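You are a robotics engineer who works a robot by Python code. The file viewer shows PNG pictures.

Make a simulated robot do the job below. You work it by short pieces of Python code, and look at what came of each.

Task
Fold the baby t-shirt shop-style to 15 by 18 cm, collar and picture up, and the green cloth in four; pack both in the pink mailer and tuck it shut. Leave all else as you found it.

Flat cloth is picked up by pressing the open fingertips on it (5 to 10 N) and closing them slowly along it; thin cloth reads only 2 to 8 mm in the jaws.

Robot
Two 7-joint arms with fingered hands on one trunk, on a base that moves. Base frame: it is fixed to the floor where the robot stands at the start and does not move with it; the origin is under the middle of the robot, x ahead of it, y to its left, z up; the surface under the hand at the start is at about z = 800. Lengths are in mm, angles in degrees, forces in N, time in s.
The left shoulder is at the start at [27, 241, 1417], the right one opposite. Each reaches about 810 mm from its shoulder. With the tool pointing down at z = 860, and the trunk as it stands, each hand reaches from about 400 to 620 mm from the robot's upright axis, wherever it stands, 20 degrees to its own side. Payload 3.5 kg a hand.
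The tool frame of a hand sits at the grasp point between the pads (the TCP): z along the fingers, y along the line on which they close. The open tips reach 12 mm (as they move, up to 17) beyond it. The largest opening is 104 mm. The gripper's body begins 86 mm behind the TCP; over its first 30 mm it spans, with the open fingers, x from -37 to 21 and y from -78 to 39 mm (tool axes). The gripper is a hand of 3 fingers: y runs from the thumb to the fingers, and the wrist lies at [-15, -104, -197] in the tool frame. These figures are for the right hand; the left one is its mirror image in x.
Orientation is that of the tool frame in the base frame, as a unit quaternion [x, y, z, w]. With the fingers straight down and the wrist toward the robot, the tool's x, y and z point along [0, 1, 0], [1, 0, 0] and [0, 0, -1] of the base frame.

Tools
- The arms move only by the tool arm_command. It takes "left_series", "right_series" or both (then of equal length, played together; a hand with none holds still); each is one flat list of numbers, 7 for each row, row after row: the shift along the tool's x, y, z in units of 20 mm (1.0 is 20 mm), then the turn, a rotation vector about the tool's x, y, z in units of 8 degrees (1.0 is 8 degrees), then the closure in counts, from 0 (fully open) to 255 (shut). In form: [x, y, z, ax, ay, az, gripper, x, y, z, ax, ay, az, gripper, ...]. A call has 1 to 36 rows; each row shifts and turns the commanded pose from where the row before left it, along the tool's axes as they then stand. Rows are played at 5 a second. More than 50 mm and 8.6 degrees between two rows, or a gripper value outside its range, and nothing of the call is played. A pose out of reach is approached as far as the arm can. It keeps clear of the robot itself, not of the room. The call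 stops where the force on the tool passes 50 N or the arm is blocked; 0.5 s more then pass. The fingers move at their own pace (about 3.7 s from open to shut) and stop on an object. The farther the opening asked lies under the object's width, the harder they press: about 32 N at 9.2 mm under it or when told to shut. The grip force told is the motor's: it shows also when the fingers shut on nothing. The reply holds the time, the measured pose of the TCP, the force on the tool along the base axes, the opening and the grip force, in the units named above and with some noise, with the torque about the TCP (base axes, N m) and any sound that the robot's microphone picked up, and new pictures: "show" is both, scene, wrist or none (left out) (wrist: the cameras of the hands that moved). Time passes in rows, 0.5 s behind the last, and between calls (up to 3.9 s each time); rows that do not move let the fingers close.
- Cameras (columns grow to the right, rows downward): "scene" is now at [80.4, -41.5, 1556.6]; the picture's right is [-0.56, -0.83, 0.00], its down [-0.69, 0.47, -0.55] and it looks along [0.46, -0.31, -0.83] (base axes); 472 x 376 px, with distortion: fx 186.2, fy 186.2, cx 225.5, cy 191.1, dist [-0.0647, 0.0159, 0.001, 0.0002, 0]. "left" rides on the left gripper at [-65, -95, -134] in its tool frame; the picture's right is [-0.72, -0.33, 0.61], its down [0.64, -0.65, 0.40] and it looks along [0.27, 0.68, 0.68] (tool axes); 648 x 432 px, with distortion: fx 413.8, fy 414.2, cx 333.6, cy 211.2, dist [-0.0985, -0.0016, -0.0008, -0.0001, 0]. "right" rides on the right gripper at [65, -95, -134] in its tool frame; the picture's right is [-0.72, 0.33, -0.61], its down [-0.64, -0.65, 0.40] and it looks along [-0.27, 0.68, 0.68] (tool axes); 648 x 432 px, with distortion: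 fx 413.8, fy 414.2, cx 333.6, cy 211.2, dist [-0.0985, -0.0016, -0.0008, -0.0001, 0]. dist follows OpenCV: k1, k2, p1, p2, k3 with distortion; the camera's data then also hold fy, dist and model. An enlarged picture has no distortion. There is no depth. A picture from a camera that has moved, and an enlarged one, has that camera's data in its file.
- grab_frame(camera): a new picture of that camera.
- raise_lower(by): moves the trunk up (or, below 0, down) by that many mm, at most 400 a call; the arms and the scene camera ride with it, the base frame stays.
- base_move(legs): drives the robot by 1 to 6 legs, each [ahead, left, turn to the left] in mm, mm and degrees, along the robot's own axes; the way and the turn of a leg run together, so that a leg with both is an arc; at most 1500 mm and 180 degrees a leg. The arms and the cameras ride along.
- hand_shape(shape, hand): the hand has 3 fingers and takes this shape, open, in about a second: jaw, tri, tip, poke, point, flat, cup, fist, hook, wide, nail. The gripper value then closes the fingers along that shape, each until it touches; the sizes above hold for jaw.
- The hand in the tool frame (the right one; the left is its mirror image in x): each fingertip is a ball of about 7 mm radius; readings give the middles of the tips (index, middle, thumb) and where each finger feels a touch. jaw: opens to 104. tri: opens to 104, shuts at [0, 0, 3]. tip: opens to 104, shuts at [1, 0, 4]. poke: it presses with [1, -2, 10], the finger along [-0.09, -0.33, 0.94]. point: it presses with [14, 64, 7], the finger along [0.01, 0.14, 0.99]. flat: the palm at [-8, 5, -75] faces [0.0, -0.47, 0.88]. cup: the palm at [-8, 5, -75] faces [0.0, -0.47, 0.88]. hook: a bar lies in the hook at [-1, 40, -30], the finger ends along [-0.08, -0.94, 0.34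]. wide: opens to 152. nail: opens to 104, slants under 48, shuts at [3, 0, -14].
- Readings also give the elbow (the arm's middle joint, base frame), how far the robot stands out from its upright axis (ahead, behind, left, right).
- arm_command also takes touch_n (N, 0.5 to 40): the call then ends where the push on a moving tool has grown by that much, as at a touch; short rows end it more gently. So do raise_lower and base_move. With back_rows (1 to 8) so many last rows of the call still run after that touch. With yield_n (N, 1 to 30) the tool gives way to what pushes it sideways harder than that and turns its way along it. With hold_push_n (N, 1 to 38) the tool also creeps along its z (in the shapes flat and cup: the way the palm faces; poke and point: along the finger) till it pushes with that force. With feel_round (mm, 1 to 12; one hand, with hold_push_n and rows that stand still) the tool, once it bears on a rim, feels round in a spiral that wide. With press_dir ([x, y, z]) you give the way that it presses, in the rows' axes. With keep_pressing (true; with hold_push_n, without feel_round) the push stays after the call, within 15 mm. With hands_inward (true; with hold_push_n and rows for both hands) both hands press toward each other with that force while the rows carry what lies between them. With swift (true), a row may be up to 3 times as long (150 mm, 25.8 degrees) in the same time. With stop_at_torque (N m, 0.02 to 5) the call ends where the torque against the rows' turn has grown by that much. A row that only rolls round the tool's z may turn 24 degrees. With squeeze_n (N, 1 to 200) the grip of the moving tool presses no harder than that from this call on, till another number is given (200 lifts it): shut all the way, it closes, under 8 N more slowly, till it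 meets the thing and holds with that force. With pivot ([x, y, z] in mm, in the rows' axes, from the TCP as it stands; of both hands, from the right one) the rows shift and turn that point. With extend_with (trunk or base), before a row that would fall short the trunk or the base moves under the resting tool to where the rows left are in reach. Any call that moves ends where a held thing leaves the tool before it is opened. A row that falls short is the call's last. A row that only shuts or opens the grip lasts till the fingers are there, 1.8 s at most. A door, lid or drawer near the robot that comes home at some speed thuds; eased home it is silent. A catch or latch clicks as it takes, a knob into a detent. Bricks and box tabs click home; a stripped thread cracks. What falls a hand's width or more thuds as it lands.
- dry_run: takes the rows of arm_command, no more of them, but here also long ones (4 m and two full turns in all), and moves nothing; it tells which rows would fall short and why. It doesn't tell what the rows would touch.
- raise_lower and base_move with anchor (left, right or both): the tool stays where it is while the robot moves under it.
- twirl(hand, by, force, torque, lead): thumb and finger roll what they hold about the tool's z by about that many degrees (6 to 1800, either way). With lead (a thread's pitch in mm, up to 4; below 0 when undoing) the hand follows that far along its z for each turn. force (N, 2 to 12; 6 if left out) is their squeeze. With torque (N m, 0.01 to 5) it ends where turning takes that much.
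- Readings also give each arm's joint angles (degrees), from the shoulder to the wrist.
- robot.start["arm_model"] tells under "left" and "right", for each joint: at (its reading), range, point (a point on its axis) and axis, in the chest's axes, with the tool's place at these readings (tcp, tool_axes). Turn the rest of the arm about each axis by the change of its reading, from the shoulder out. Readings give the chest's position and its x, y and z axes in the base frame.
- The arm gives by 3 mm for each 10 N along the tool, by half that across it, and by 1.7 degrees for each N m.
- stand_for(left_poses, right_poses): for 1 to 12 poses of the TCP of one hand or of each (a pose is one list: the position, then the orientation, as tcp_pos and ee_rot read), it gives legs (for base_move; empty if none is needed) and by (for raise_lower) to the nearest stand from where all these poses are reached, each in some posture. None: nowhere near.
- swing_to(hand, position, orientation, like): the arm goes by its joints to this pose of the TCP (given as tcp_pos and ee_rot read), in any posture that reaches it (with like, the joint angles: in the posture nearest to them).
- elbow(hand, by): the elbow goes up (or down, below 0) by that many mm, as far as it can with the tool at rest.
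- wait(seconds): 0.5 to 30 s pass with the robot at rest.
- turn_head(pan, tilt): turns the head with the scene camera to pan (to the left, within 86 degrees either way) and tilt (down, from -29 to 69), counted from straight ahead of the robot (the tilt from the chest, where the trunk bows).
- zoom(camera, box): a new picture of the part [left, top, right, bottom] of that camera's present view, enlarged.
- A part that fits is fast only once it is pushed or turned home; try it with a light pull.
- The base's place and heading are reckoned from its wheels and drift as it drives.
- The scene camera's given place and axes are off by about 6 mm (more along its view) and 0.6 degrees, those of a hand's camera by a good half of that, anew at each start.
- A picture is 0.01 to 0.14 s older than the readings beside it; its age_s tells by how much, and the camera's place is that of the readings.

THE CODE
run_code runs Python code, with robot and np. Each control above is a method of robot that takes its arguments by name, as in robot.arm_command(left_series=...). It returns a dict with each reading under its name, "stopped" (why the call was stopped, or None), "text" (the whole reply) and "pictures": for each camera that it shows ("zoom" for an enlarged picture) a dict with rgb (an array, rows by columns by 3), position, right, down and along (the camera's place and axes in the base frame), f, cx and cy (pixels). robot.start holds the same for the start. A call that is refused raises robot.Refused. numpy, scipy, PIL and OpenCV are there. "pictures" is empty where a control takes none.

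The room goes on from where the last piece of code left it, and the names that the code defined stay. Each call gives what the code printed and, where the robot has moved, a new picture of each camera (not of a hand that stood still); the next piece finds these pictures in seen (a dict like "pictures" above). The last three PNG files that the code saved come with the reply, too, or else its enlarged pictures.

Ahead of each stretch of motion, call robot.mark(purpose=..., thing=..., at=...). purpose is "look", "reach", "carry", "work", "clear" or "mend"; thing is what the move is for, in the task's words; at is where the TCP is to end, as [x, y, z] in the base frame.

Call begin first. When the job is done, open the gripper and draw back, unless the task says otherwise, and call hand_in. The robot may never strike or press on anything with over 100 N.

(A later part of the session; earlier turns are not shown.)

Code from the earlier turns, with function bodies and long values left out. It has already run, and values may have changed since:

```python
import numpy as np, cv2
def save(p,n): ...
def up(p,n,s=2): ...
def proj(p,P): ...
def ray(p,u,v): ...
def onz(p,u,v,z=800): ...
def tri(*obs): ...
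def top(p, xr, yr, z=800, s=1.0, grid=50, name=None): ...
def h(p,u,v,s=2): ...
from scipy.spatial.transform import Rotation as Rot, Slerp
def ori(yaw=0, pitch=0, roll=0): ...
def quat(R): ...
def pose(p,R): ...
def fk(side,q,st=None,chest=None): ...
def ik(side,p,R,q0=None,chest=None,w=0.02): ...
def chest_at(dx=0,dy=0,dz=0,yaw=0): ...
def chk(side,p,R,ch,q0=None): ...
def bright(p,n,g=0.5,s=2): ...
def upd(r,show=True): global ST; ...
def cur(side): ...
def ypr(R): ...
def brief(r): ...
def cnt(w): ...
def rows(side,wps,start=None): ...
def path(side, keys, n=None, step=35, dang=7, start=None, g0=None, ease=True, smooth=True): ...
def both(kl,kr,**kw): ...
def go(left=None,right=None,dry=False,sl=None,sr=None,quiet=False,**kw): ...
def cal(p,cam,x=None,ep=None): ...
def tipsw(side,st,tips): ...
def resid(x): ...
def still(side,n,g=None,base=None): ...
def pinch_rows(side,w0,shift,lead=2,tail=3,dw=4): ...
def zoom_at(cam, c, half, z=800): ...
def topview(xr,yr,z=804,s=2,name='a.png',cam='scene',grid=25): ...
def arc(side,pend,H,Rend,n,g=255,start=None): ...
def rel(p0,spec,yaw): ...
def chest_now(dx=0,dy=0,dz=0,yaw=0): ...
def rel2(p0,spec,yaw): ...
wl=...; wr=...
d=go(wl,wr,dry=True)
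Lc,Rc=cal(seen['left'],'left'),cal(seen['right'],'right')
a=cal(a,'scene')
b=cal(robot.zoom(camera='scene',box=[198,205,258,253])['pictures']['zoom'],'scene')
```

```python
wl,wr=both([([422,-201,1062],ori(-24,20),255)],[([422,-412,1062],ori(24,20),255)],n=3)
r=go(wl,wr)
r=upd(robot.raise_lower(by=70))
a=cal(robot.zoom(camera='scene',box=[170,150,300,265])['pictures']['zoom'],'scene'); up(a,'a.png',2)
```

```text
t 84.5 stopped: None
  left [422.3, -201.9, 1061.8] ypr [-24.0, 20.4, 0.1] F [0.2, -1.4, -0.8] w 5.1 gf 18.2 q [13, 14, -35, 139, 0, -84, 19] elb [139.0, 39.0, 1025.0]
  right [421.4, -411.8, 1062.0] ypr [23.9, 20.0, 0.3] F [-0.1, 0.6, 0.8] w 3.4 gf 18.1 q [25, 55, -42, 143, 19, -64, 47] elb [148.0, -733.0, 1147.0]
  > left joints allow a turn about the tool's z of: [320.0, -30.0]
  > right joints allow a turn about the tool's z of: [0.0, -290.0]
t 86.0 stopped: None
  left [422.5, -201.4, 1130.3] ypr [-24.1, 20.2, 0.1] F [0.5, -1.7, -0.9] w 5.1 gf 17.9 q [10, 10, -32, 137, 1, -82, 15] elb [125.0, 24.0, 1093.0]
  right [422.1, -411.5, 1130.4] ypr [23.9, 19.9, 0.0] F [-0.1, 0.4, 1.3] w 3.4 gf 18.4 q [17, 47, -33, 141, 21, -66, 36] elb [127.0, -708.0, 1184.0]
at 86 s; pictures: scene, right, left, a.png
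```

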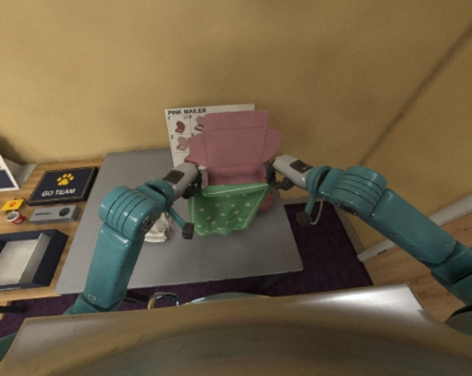

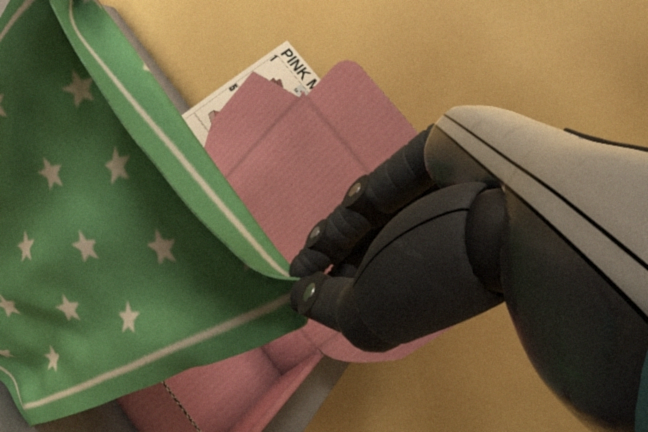

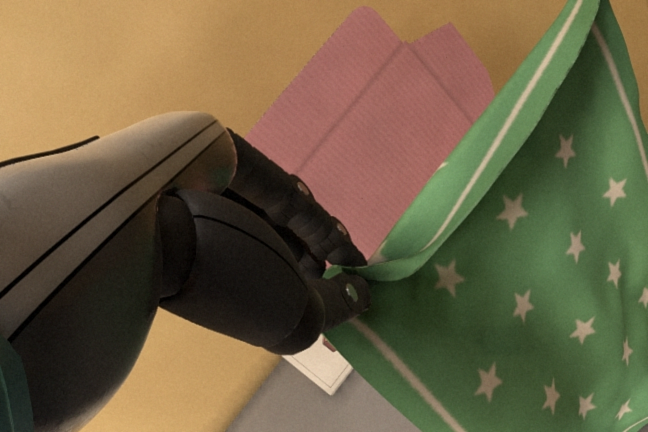

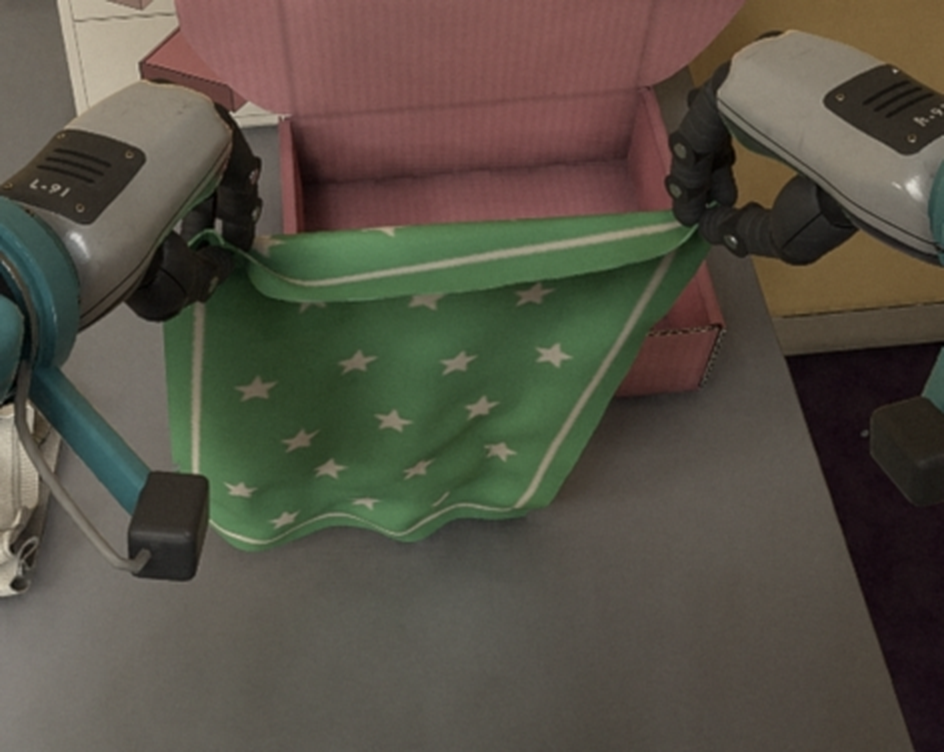

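```python
Lc,Rc=cal(seen['left'],'left'),cal(seen['right'],'right')
for n,o in dict(BRcorner=[h(a,548,506),(Rc,31,427)],BRline=[h(a,521,504),(Rc,24,407)],
 r2R=[h(a,534,294),(Rc,161,246),(Lc,566,150)],r2M=[h(a,425,300),(Rc,117,165),(Lc,512,211)],r2L=[h(a,314,303),(Rc,78,89),(Lc,448,277)],
 r3R=[h(a,553,355),(Rc,129,318),(Lc,615,191)],r3b=[h(a,458,362),(Rc,84,247),(Lc,576,246)],r3c=[h(a,357,362),(Rc,50,173),(Lc,523,304)],r3L=[h(a,256,389),(Lc,489,382)],
 r4R=[h(a,482,407),(Rc,68,307),(Lc,614,272)],r4M=[h(a,392,421),(Rc,25,246),(Lc,583,330)],r4L=[h(a,299,440),(Lc,551,396)],
 r5R=[h(a,499,452),(Rc,52,359)],r5c=[h(a,329,468),(Lc,586,406)],r6M=[h(a,365,503),(Lc,625,409)],r5b=[h(a,417,469),(Lc,626,351)]).items(): print(n,tri(*o))
zl_=cal(robot.zoom(camera='left',box=[290,200,520,400])['pictures']['zoom'],'left'); up(zl_,'a.png',1.5)
zr2=cal(robot.zoom(camera='right',box=[190,200,390,390])['pictures']['zoom'],'right'); up(zr2,'b.png',1.5)
b=cal(robot.zoom(camera='scene',box=[178,170,228,240])['pictures']['zoom'],'scene'); up(b,'c.png',2)
```

```text
BRcorner (array([ 413.9, -363.6,  859.6]), array([1.4, 1.4]))
BRline (array([ 417.7, -347.7,  858.6]), array([1., 1.]))
r2R (array([ 436.7, -342.5, 1058.5]), array([0.8, 0.6, 0.5]))
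r2M (array([ 435.3, -290.4, 1066.6]), array([2.3, 1.6, 1. ]))
r2L (array([ 434.7, -239. , 1075.3]), array([3.6, 2. , 2.2]))
r3R (array([ 435.8, -357. , 1002.1]), array([0.6, 0.5, 0.2]))
r3b (array([ 431.7, -306.8, 1010.7]), array([0.8, 0.3, 0.5]))
r3c (array([ 431.5, -256.4, 1021.2]), array([1.5, 0.8, 0.8]))
r3L (array([ 412.5, -207.6, 1032.9]), array([0.1, 0.1]))
r4R (array([ 433.8, -321. ,  958. ]), array([1.2, 0.4, 0.8]))
r4M (array([ 426.3, -272. ,  965.4]), array([0.9, 0.6, 0.3]))
r4L (array([ 410.7, -223.5,  981. ]), array([0., 0.]))
r5R (array([ 434.3, -334.2,  900.6]), array([0.6, 0.6]))
r5c (array([ 421.8, -235.8,  921.2]), array([1.3, 1.3]))
r6M (array([ 416.6, -253.6,  881.2]), array([1.8, 1.8]))
r5b (array([ 422.2, -285.1,  911.8]), array([0., 0.]))
at 88 s; pictures: a.png, b.png, c.png
```

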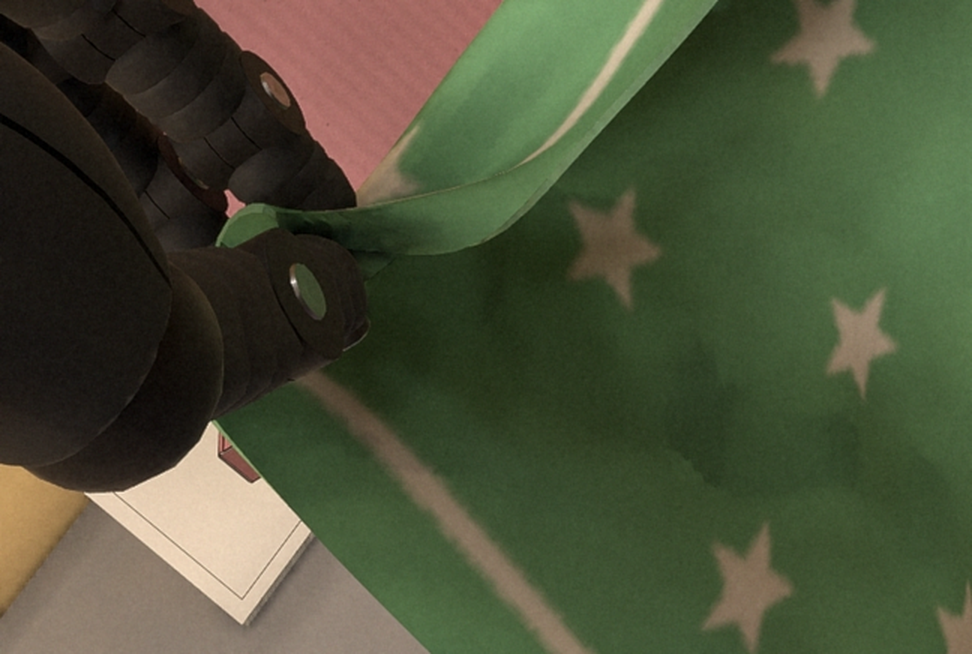

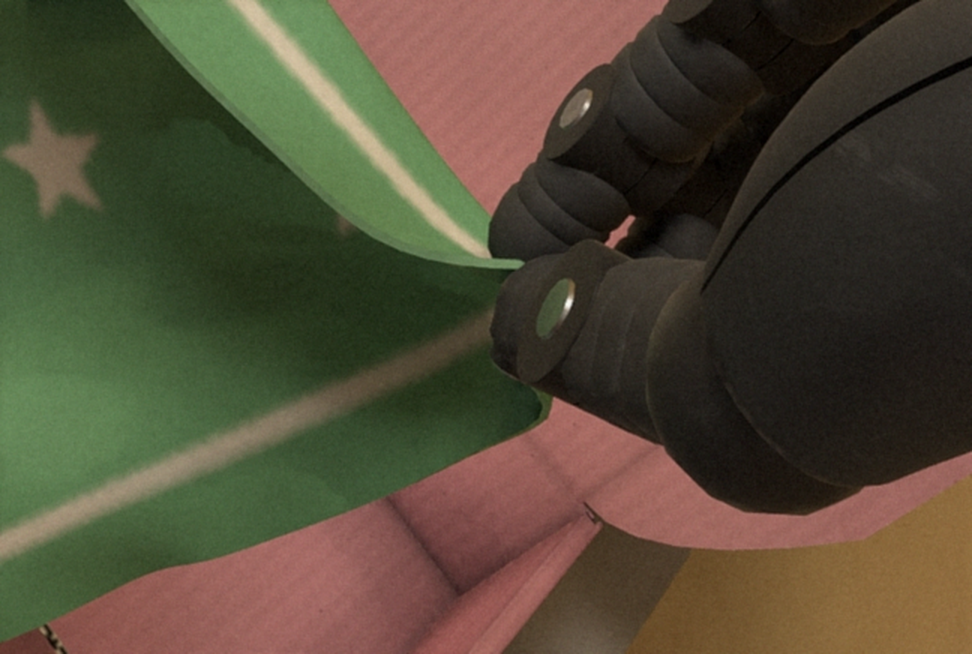

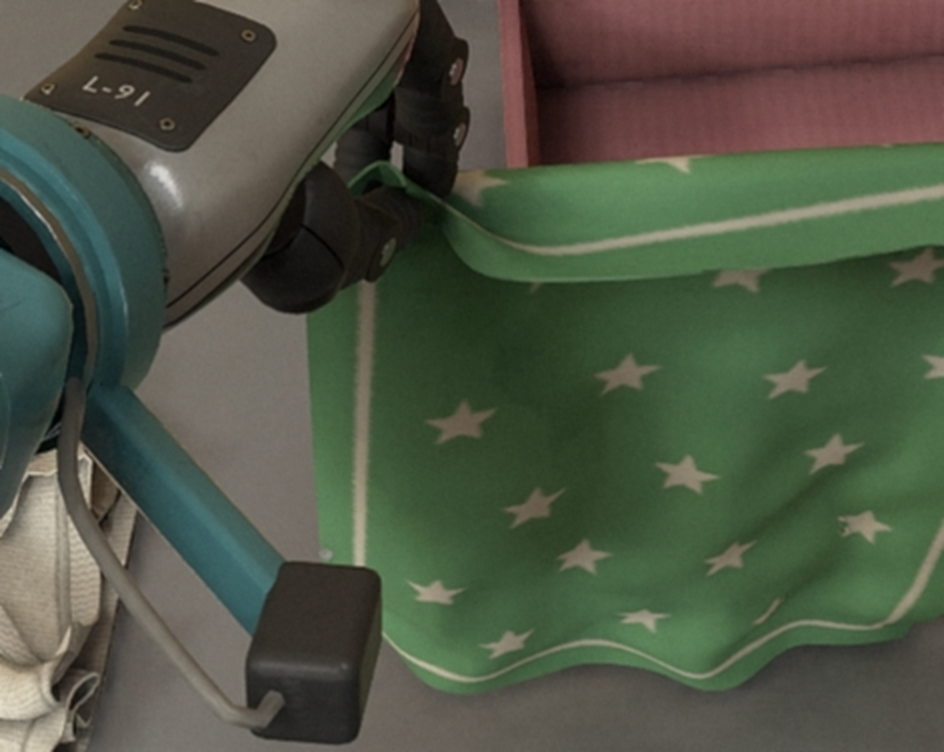

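```python
robot.mark(purpose='work',thing='green cloth, lay lower half flat',at=[490,-205,915])
r=upd(robot.base_move(legs=[[-150,0,0]])); print(r['robot x, y, heading'])
pl,_=cur('left'); pr,_=cur('right')
yl,yr=-203,-409
wl,wr=both([([285,yl,1062],ori(-24,18),255),([330,yl,1022],ori(-24,14),255),([410,yl,965],ori(-24,8),255),([474,yl,917],ori(-24,4),255)],
           [([287,yr,1094],ori(24,18),255),([336,yr,1054],ori(24,14),255),([419,yr,996],ori(24,8),255),([486,yr,947],ori(24,4),255)],step=22)
d=go(wl,wr,dry=True)
if 'every row is in reach' in d['text']:
    r=go(wl,wr)
    pc=topview((240,520),(-480,-130),name='c.png',z=802,s=2.5); up(pc,'a.png',2)
```

```text
t 89.6 stopped: None
  left [273.0, -200.0, 1131.7] ypr [-24.0, 20.5, 0.2] F [0.5, -1.6, -0.7] w 5.1 gf 18.3 q [10, 10, -32, 137, 1, -83, 15] elb [-23.0, 25.0, 1093.0]
  right [272.8, -410.5, 1131.7] ypr [24.0, 20.1, -0.0] F [-0.2, 0.3, 1.0] w 3.4 gf 18.6 q [17, 48, -32, 141, 21, -66, 36] elb [-21.0, -708.0, 1184.0]
[-127.1, -255.9, -0.7]
every row is in reach
left fingertips at the last pose, as now bent (base frame): [[482.0, -212.0, 913.0], [484.0, -195.0, 914.0], [470.0, -202.0, 916.0]]
right fingertips at the last pose, as now bent (base frame): [[490.0, -401.0, 944.0], [496.0, -416.0, 945.0], [483.0, -410.0, 945.0]]
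t 93.8 stopped: None
  left [474.3, -203.0, 916.0] ypr [-24.2, 4.2, -0.3] F [0.2, -1.2, 0.4] w 5.0 gf 18.1 q [44, 2, -42, 45, 25, -39, 6] elb [128.0, -25.0, 1178.0]
  right [486.5, -408.3, 946.1] ypr [24.2, 3.7, 0.2] F [-0.5, 1.5, -0.2] w 2.4 gf 17.8 q [48, 16, -48, 53, 43, -42, -2] elb [127.0, -560.0, 1194.0]
  > left joints allow a turn about the tool's z of: [20.0, -50.0]
  > right joints allow a turn about the tool's z of: [80.0, -20.0]
at 94 s; pictures: scene, right, left, c.png, a.png
```

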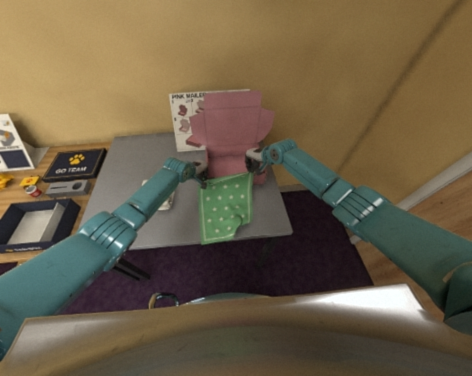

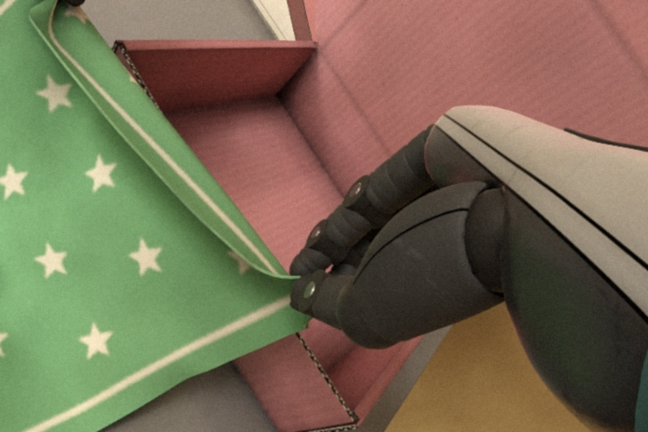

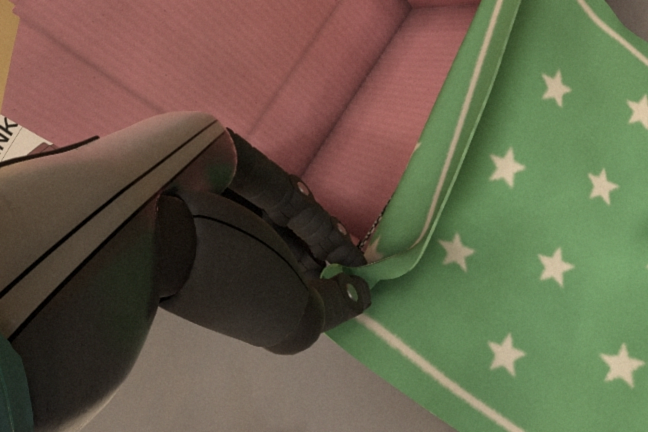

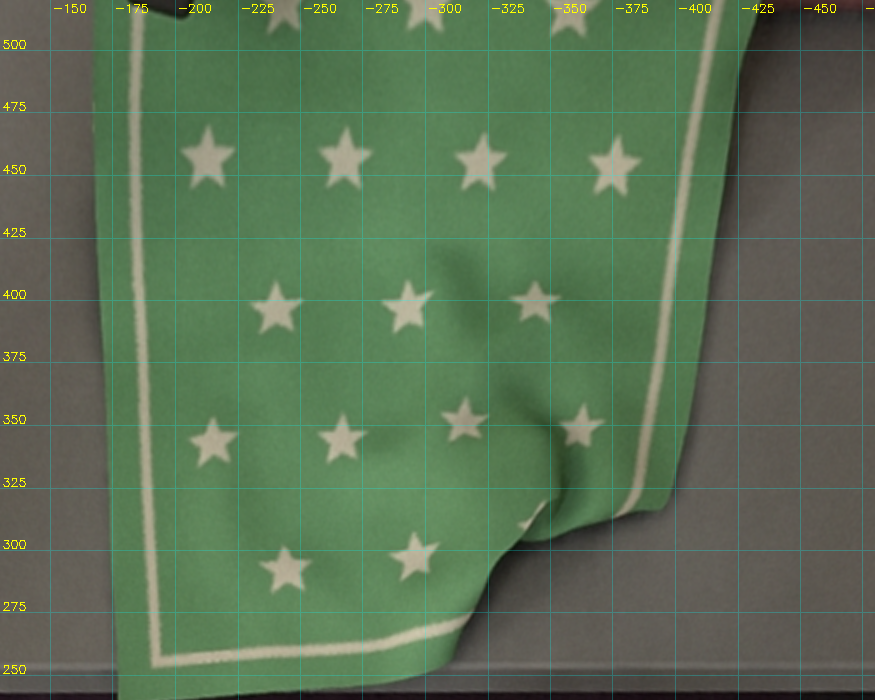

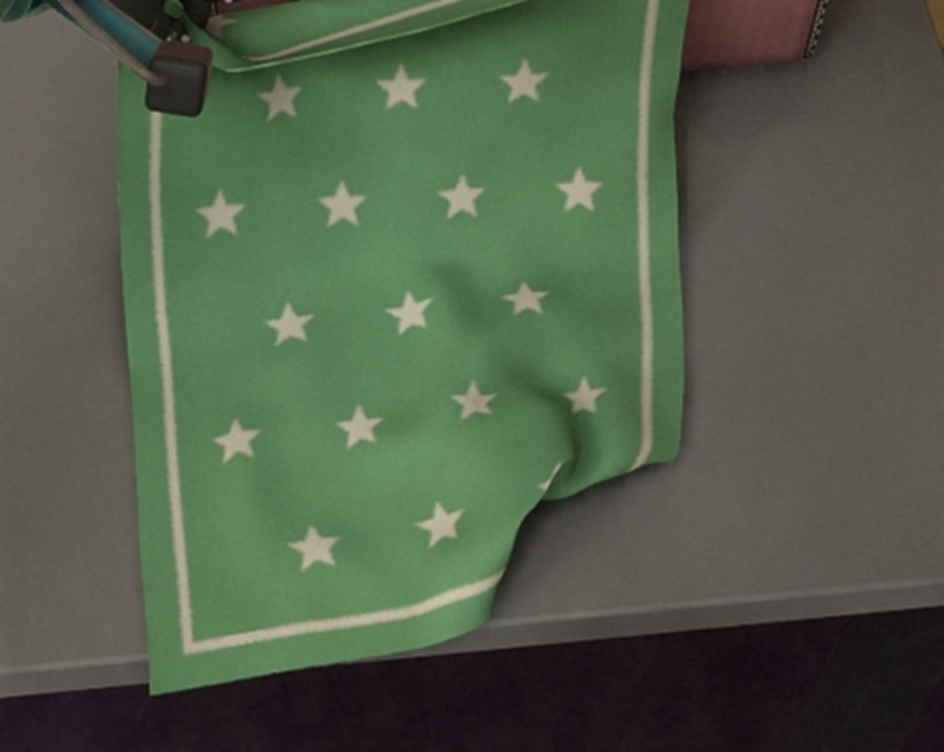

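```python
robot.mark(purpose='mend',thing='green cloth, free the rolled corner',at=[238,-203,1122])
wl,wr=both([([420,yl,1010],ori(-24,3),255),([330,yl,1095],ori(-24,0),255),([238,yl,1122],ori(-24,-4),255)],
           [([428,yr,1041],ori(24,3),255),([334,yr,1127],ori(24,0),255),([238,yr,1154],ori(24,-4),255)],step=30)
d=go(wl,wr,dry=True)
if 'every row is in reach' in d['text']:
    r=go(wl,wr)
    a=cal(robot.zoom(camera='scene',box=[165,160,315,290])['pictures']['zoom'],'scene'); up(a,'a.png',2)
```

```text
every row is in reach
left fingertips at the last pose, as now bent (base frame): [[246.0, -213.0, 1118.0], [248.0, -197.0, 1121.0], [235.0, -204.0, 1123.0]]
right fingertips at the last pose, as now bent (base frame): [[242.0, -402.0, 1148.0], [246.0, -415.0, 1151.0], [235.0, -411.0, 1152.0]]
t 97.6 stopped: None
  left [238.2, -205.4, 1123.5] ypr [-23.8, -4.1, -0.0] F [0.2, -1.4, 0.8] w 5.0 gf 17.7 q [33, 14, -43, 130, 20, -111, 34] elb [80.0, 37.0, 1142.0]
  right [236.4, -408.4, 1152.4] ypr [23.3, -3.4, -0.2] F [-0.6, 1.3, -0.3] w 0.0 gf 17.5 q [41, 41, -40, 138, 45, -99, 42] elb [67.0, -682.0, 1214.0]
  > left joints allow a turn about the tool's z of: [230.0, -10.0]
  > right joints allow a turn about the tool's z of: [100.0, -230.0]
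at 98 s; pictures: scene, right, left, a.png
```

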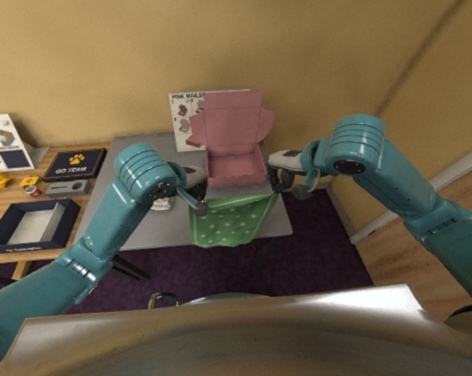

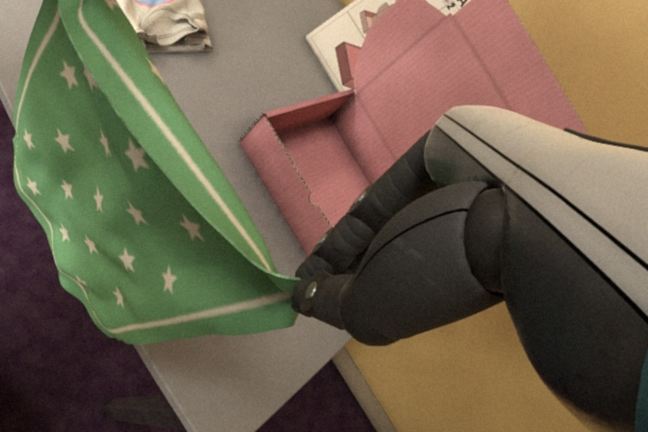

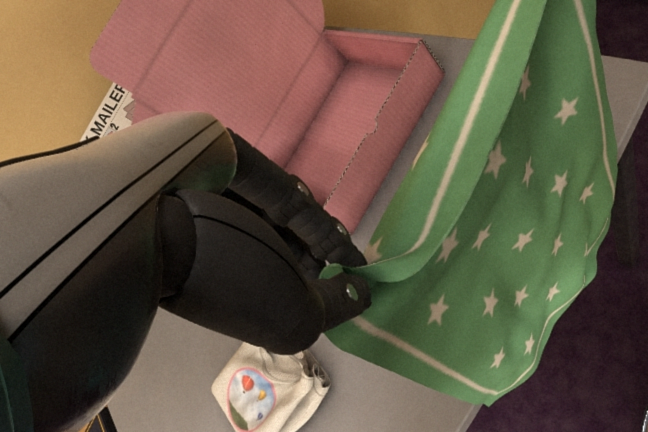

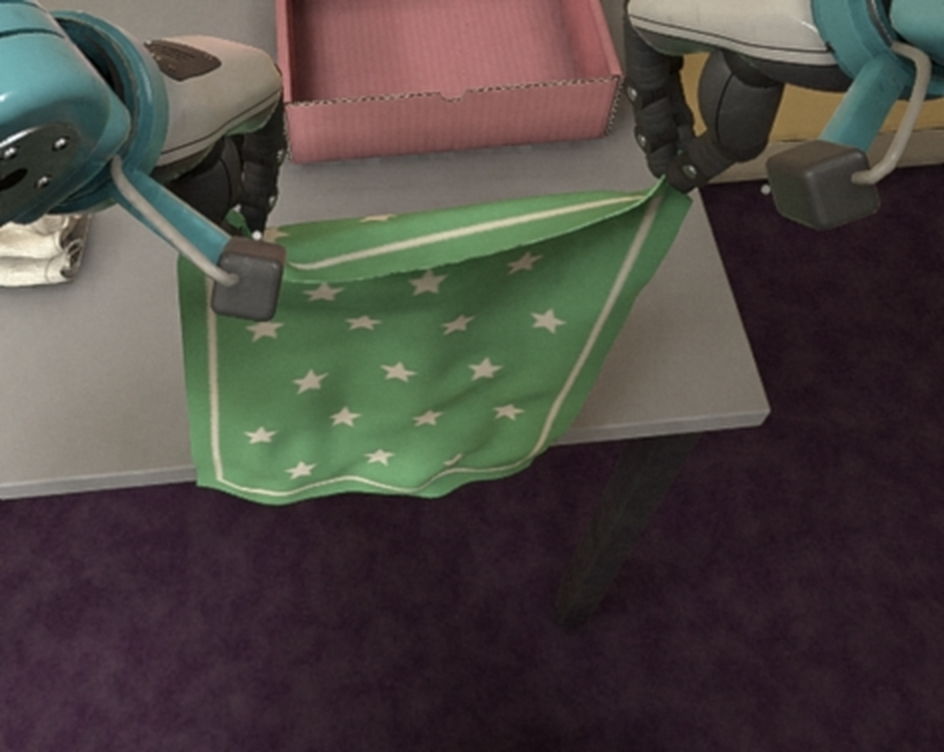

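```python
print(r['right_fingertips'])
zr2=cal(robot.zoom(camera='right',box=[30,220,350,400])['pictures']['zoom'],'right'); up(zr2,'a.png',2)
zl_=cal(robot.zoom(camera='left',box=[470,140,648,420])['pictures']['zoom'],'left'); up(zl_,'b.png',2)
b=cal(robot.zoom(camera='scene',box=[215,215,265,255])['pictures']['zoom'],'scene'); up(b,'c.png',2)
```

```text
[[2.2, 5.7, 3.8], [-11.2, 4.4, 3.1], [-1.2, -4.2, 0.9]]
at 100 s; pictures: a.png, b.png, c.png
```

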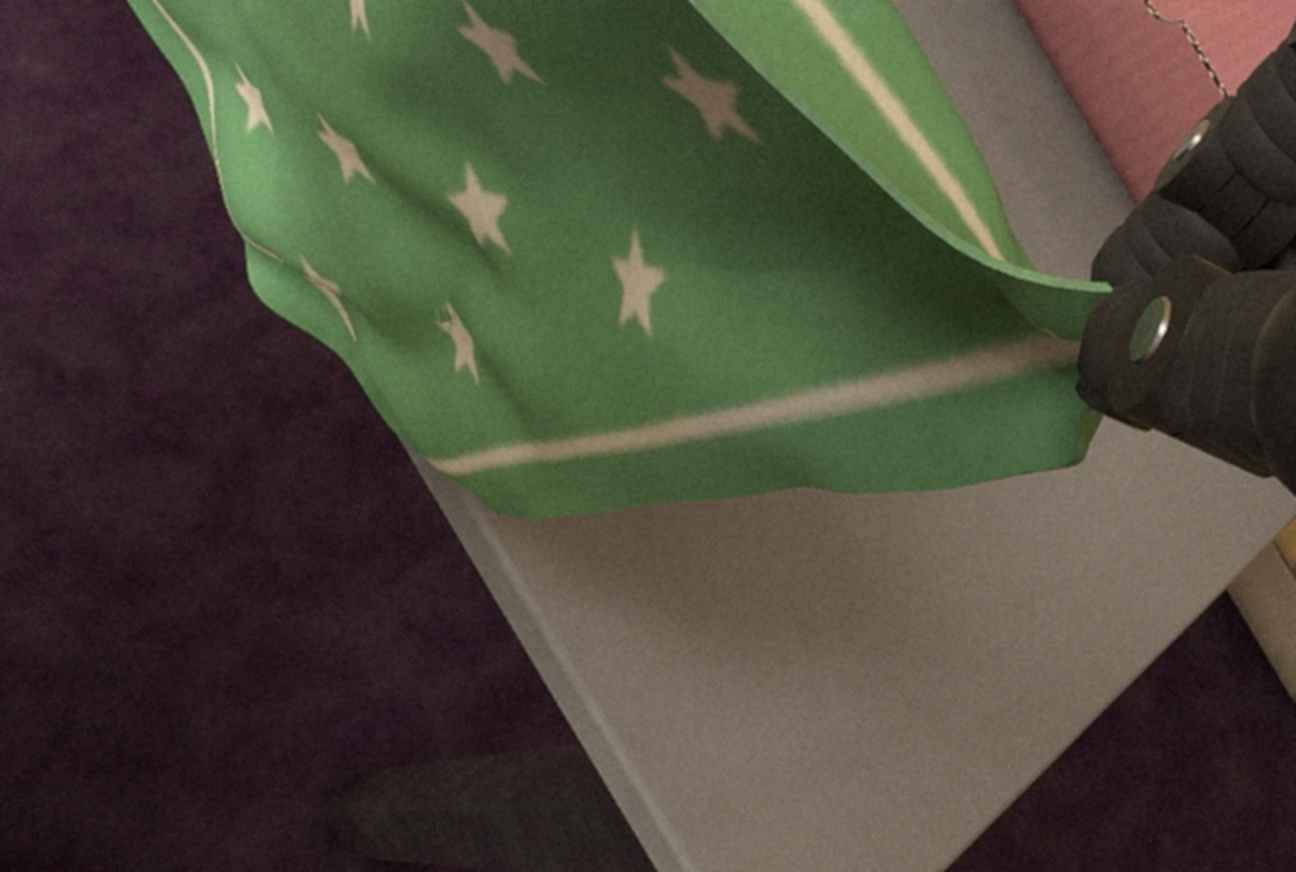

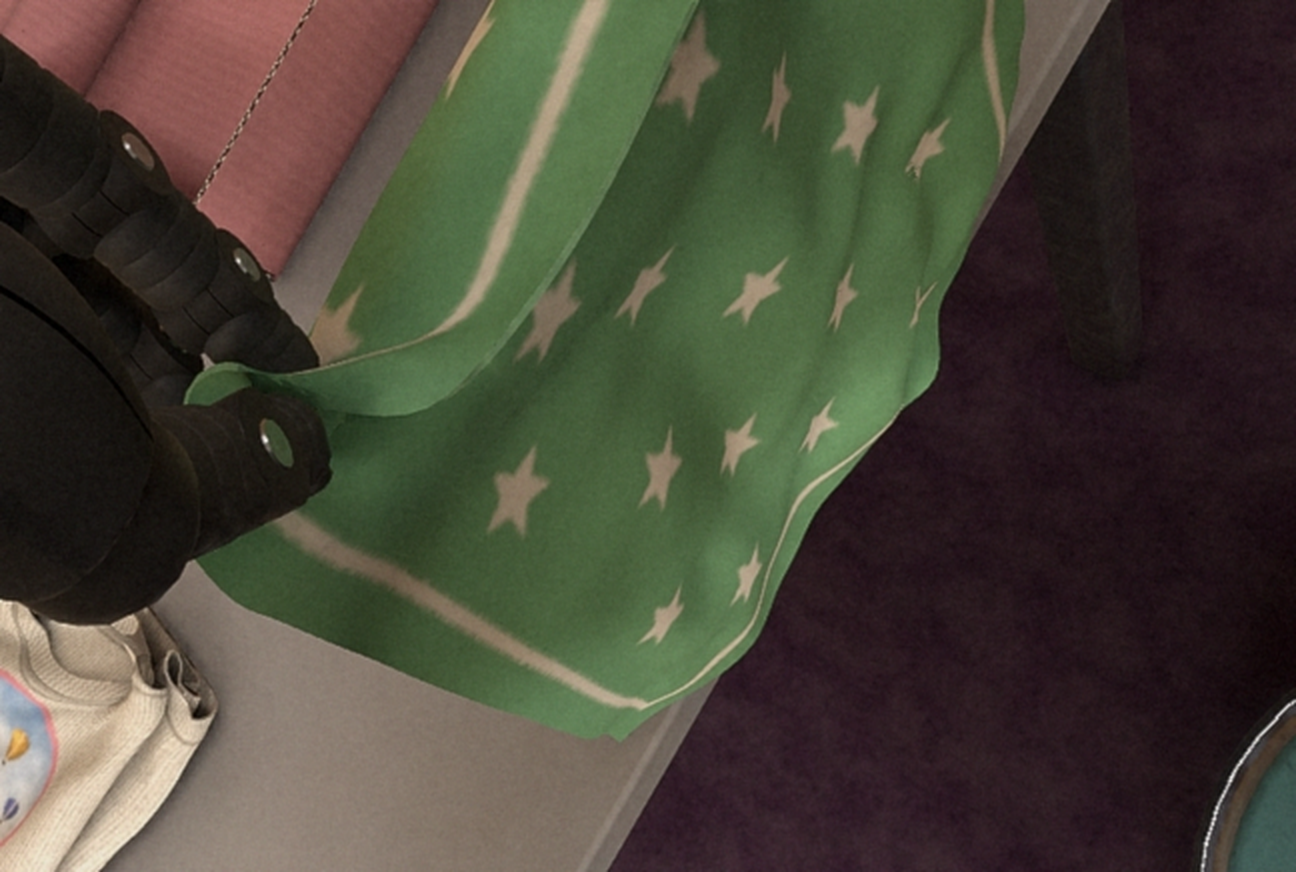

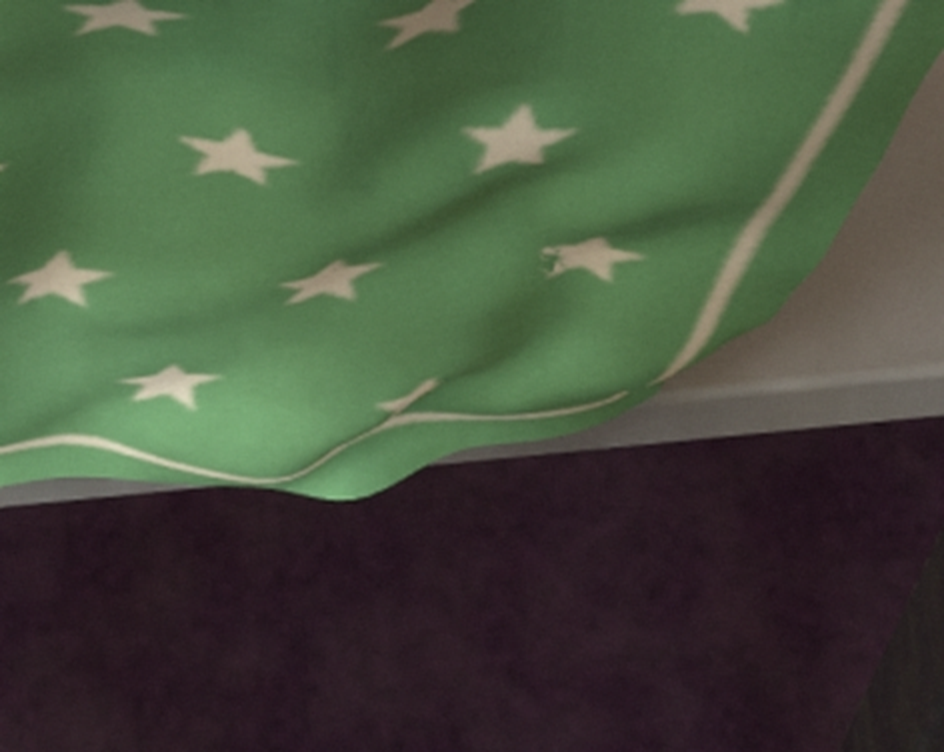

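```python
yl,yr=-207,-405
wl,wr=both([([210,yl,1100],ori(-24,-3),255),([208,yl,1055],ori(-24,0),255),([270,yl,1000],ori(-24,4),255),([390,yl,950],ori(-24,6),255),([496,yl,925],ori(-24,4),255)],
           [([210,yr,1130],ori(24,-3),255),([208,yr,1085],ori(24,0),255),([274,yr,1030],ori(24,4),255),([400,yr,978],ori(24,6),255),([510,yr,950],ori(24,4),255)],step=22)
d=go(wl,wr,dry=True); print(len(wl))
if 'every row is in reach' in d['text']:
    robot.mark(purpose='work',thing='green cloth, lay lower half flat',at=[496,-207,925])
    r=go(wl,wr)
    pc=topview((230,520),(-480,-130),name='c.png',z=802,s=2.5); up(pc,'a.png',2)
```

```text
every row is in reach
left fingertips at the last pose, as now bent (base frame): [[504.0, -214.0, 921.0], [506.0, -198.0, 922.0], [492.0, -205.0, 924.0]]
right fingertips at the last pose, as now bent (base frame): [[514.0, -399.0, 945.0], [518.0, -412.0, 946.0], [506.0, -406.0, 947.0]]
24
t 105.8 stopped: None
  left [495.5, -205.7, 923.9] ypr [-24.1, 3.9, 0.3] F [0.0, -0.2, -0.1] w 5.0 gf 17.9 q [52, -1, -48, 32, 33, -34, 4] elb [151.0, -44.0, 1208.0]
  right [508.9, -403.1, 949.2] ypr [24.3, 3.8, 0.1] F [-0.6, -0.3, 0.3] w 0.0 gf 18.7 q [54, 11, -50, 40, 50, -38, -8] elb [149.0, -535.0, 1215.0]
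  > left joints allow a turn about the tool's z of: [0.0, -40.0]
  > right joints allow a turn about the tool's z of: [60.0, 0.0]
at 106 s; pictures: scene, right, left, c.png, a.png
```

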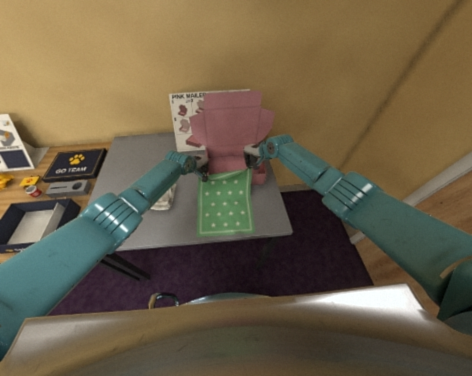

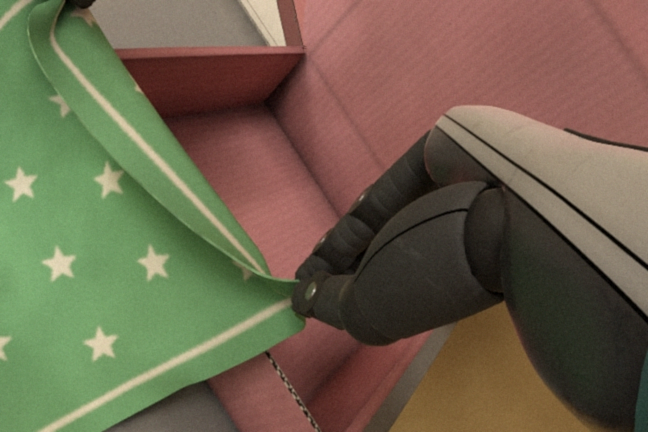

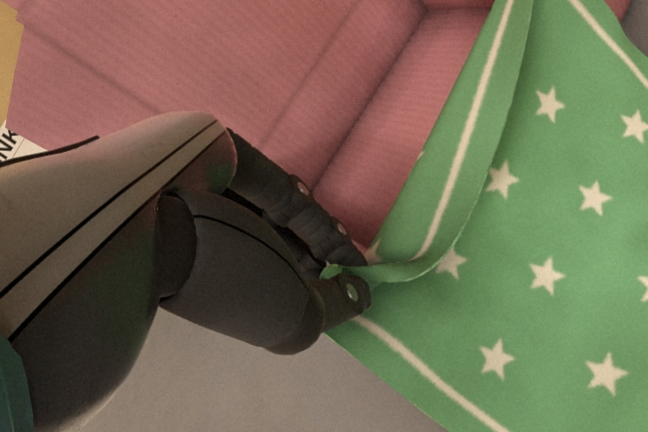

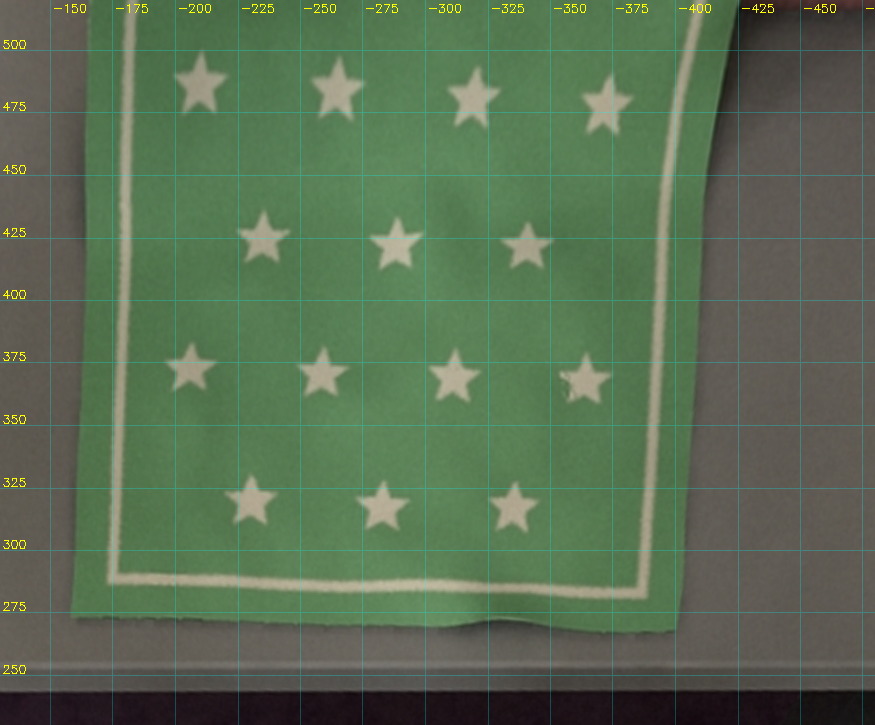

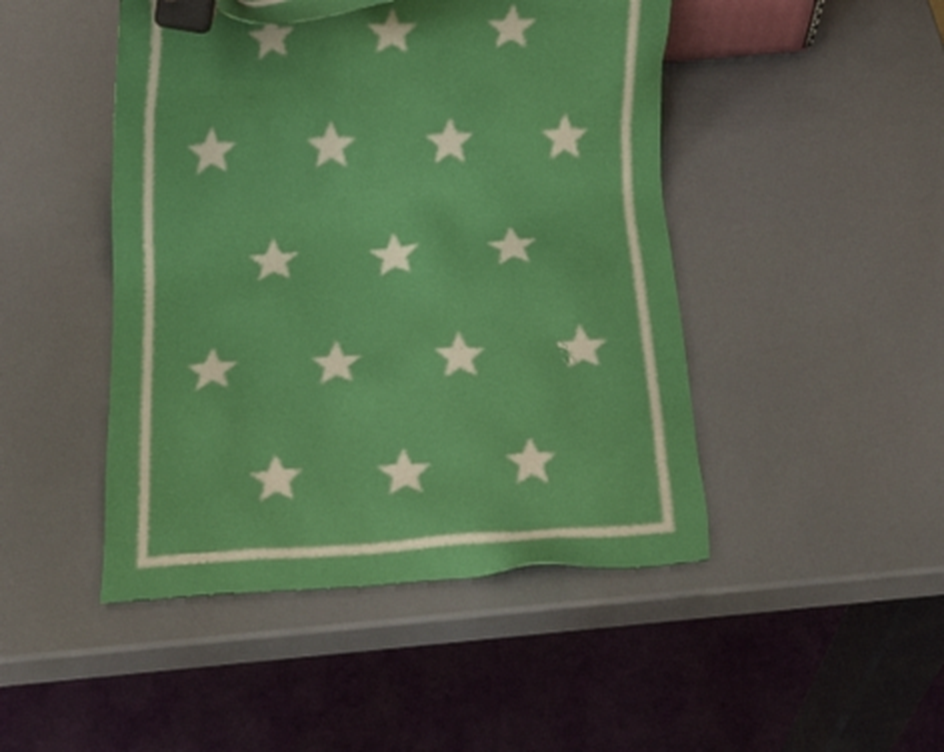

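```python
def swing(side,xf,pend,Rend,n,sag=8):
    p0,R0=cur(side); pend=np.array(pend,float); sl=Slerp([0,1],Rot.from_matrix([R0,Rend]))
    a0=np.arctan2(p0[2]-803,p0[0]-xf); r0=np.hypot(p0[2]-803,p0[0]-xf); a1=np.arctan2(pend[2]-803,pend[0]-xf); r1=np.hypot(pend[2]-803,pend[0]-xf); out=[]
    for i in range(1,n+1):
        s=i/n; s=0.6*s+0.4*(0.5-0.5*np.cos(np.pi*s)); a=a0+(a1-a0)*s; rr=r0+(r1-r0)*s-sag*np.sin(np.pi*s)
        out.append((np.array([xf+rr*np.cos(a),p0[1]+(pend[1]-p0[1])*min(1,s*1.3),803+rr*np.sin(a)]),sl(s).as_matrix(),255))
    return out
wl=swing('left',450,[328,-185,822],ori(-30,30),14,14); wr=swing('right',445,[285,-385,820],ori(26,30),14,16)
d=go(wl,wr,dry=True)
if 'every row is in reach' in d['text']:
    robot.mark(purpose='work',thing='green cloth, first fold',at=[328,-185,822])
    r=go(wl,wr)
    pc=topview((230,520),(-480,-100),name='c.png',z=804,s=2.5)
```

```text
every row is in reach
left fingertips at the last pose, as now bent (base frame): [[335.0, -195.0, 824.0], [339.0, -178.0, 824.0], [325.0, -184.0, 821.0]]
right fingertips at the last pose, as now bent (base frame): [[290.0, -381.0, 819.0], [294.0, -392.0, 819.0], [284.0, -387.0, 816.0]]
t 109.9 stopped: None
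  left [328.3, -184.8, 822.6] ypr [-29.7, 29.9, 0.1] F [0.8, 0.3, -0.6] w 4.8 gf 17.6 q [7, 11, -34, 65, -7, 4, 21] elb [-40.0, 28.0, 1091.0]
  right [285.6, -385.4, 819.9] ypr [26.3, 29.8, -0.5] F [-0.6, -1.3, 1.6] w 0.0 gf 18.0 q [-2, 17, -29, 74, -9, 5, 22] elb [-95.0, -569.0, 1092.0]
  > left joints allow a turn about the tool's z of: [290.0, -20.0]
  > right joints allow a turn about the tool's z of: [20.0, -280.0]
at 110 s; pictures: scene, right, left, c.png
```

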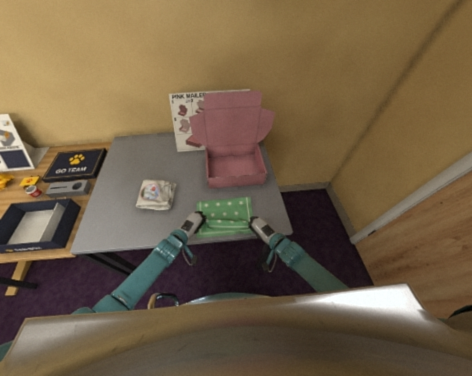

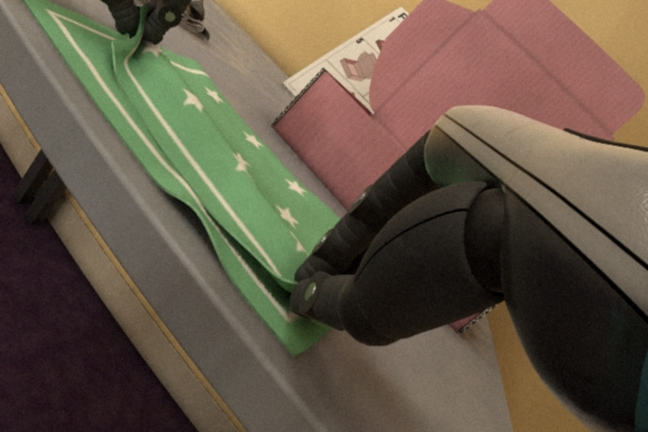

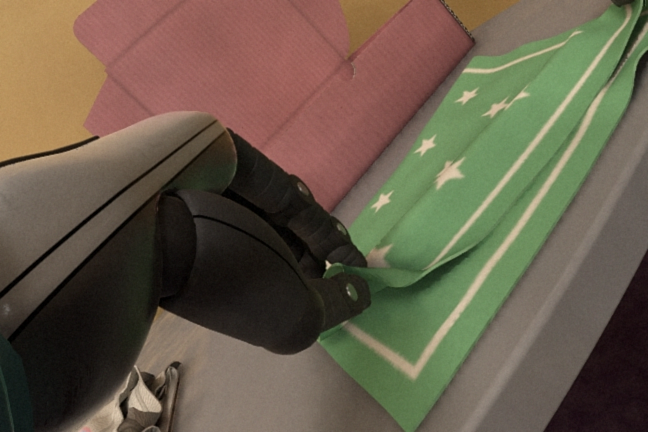

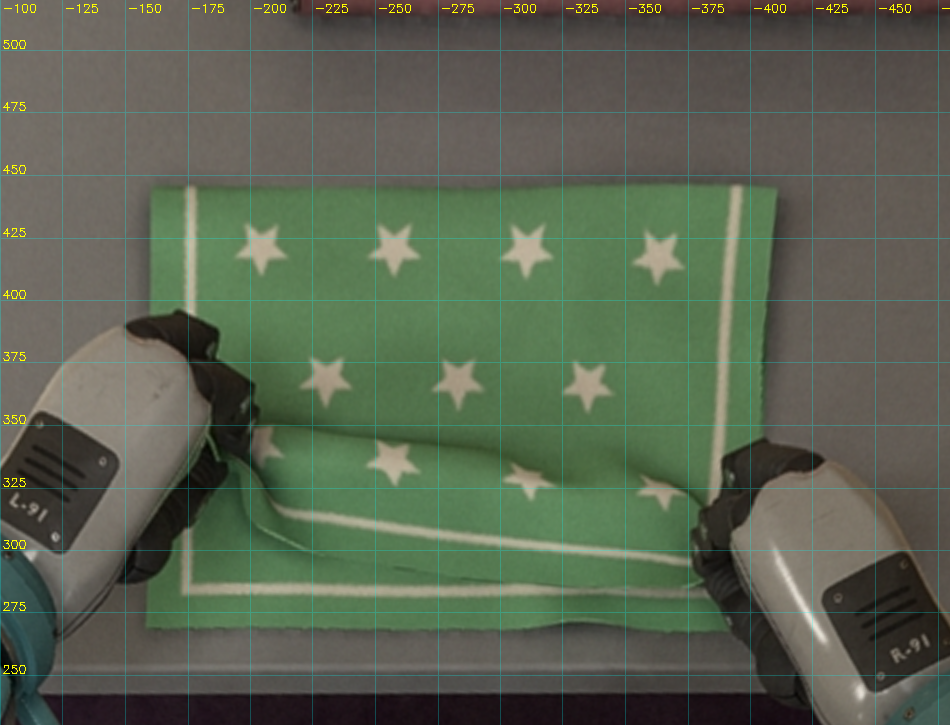

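```python
robot.mark(purpose='clear',thing='green cloth',at=[270,-160,870])
def rel3(p0,D,spec,yaw): return [(np.array(p0)+np.array(D)*d+[0,0,dz],ori(yaw,pt),g) for d,dz,pt,g in spec]
wl=rel3([328.3,-184.8,822],[-.9,.43,0],[(2,0,27,cnt(14)),(6,1,22,cnt(19)),(11,1,16,cnt(24)),(18,1,10,cnt(26)),(28,1,5,cnt(26)),(40,1,2,cnt(26)),(52,1,0,cnt(26)),(64,3,0,cnt(26)),(72,14,0,cnt(26)),(74,34,0,cnt(26))],-30)
wr=rel3([285.6,-385.4,820],[-.8,-.6,0],[(1,1,27,cnt(14)),(4,2,22,cnt(19)),(8,3,16,cnt(24)),(13,3,10,cnt(26)),(19,3,5,cnt(26)),(25,3,2,cnt(26)),(31,4,0,cnt(26)),(36,7,0,cnt(26)),(39,18,0,cnt(26)),(40,36,0,cnt(26))],26)
d=go(wl,wr,dry=True)
r=go(wl,wr)
pc=topview((230,520),(-480,-100),name='c.png',z=804,s=2.5)
```

```text
every row is in reach
left fingertips at the last pose, as now bent (base frame): [[268.0, -162.0, 852.0], [272.0, -146.0, 854.0], [259.0, -152.0, 856.0]]
right fingertips at the last pose, as now bent (base frame): [[257.0, -406.0, 852.0], [261.0, -417.0, 853.0], [250.0, -412.0, 854.0]]
t 112.4 stopped: None
  left [261.9, -152.7, 856.7] ypr [-30.3, -0.1, -0.1] F [0.2, 0.0, 0.3] w 25.1 gf 0.0 q [16, 29, -54, 95, 13, -46, 27] elb [-7.0, 110.9, 1123.0]
  right [253.3, -410.2, 855.2] ypr [26.0, 0.1, 0.2] F [-0.4, -0.1, 0.0] w 26.2 gf 0.0 q [12, 34, -50, 97, 14, -44, 27] elb [-35.0, -648.0, 1132.0]
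  > left joints allow a turn about the tool's z of: [140.0, -70.0]
  > right joints allow a turn about the tool's z of: [80.0, -190.0]
at 112 s; pictures: scene, right, left, c.png
```

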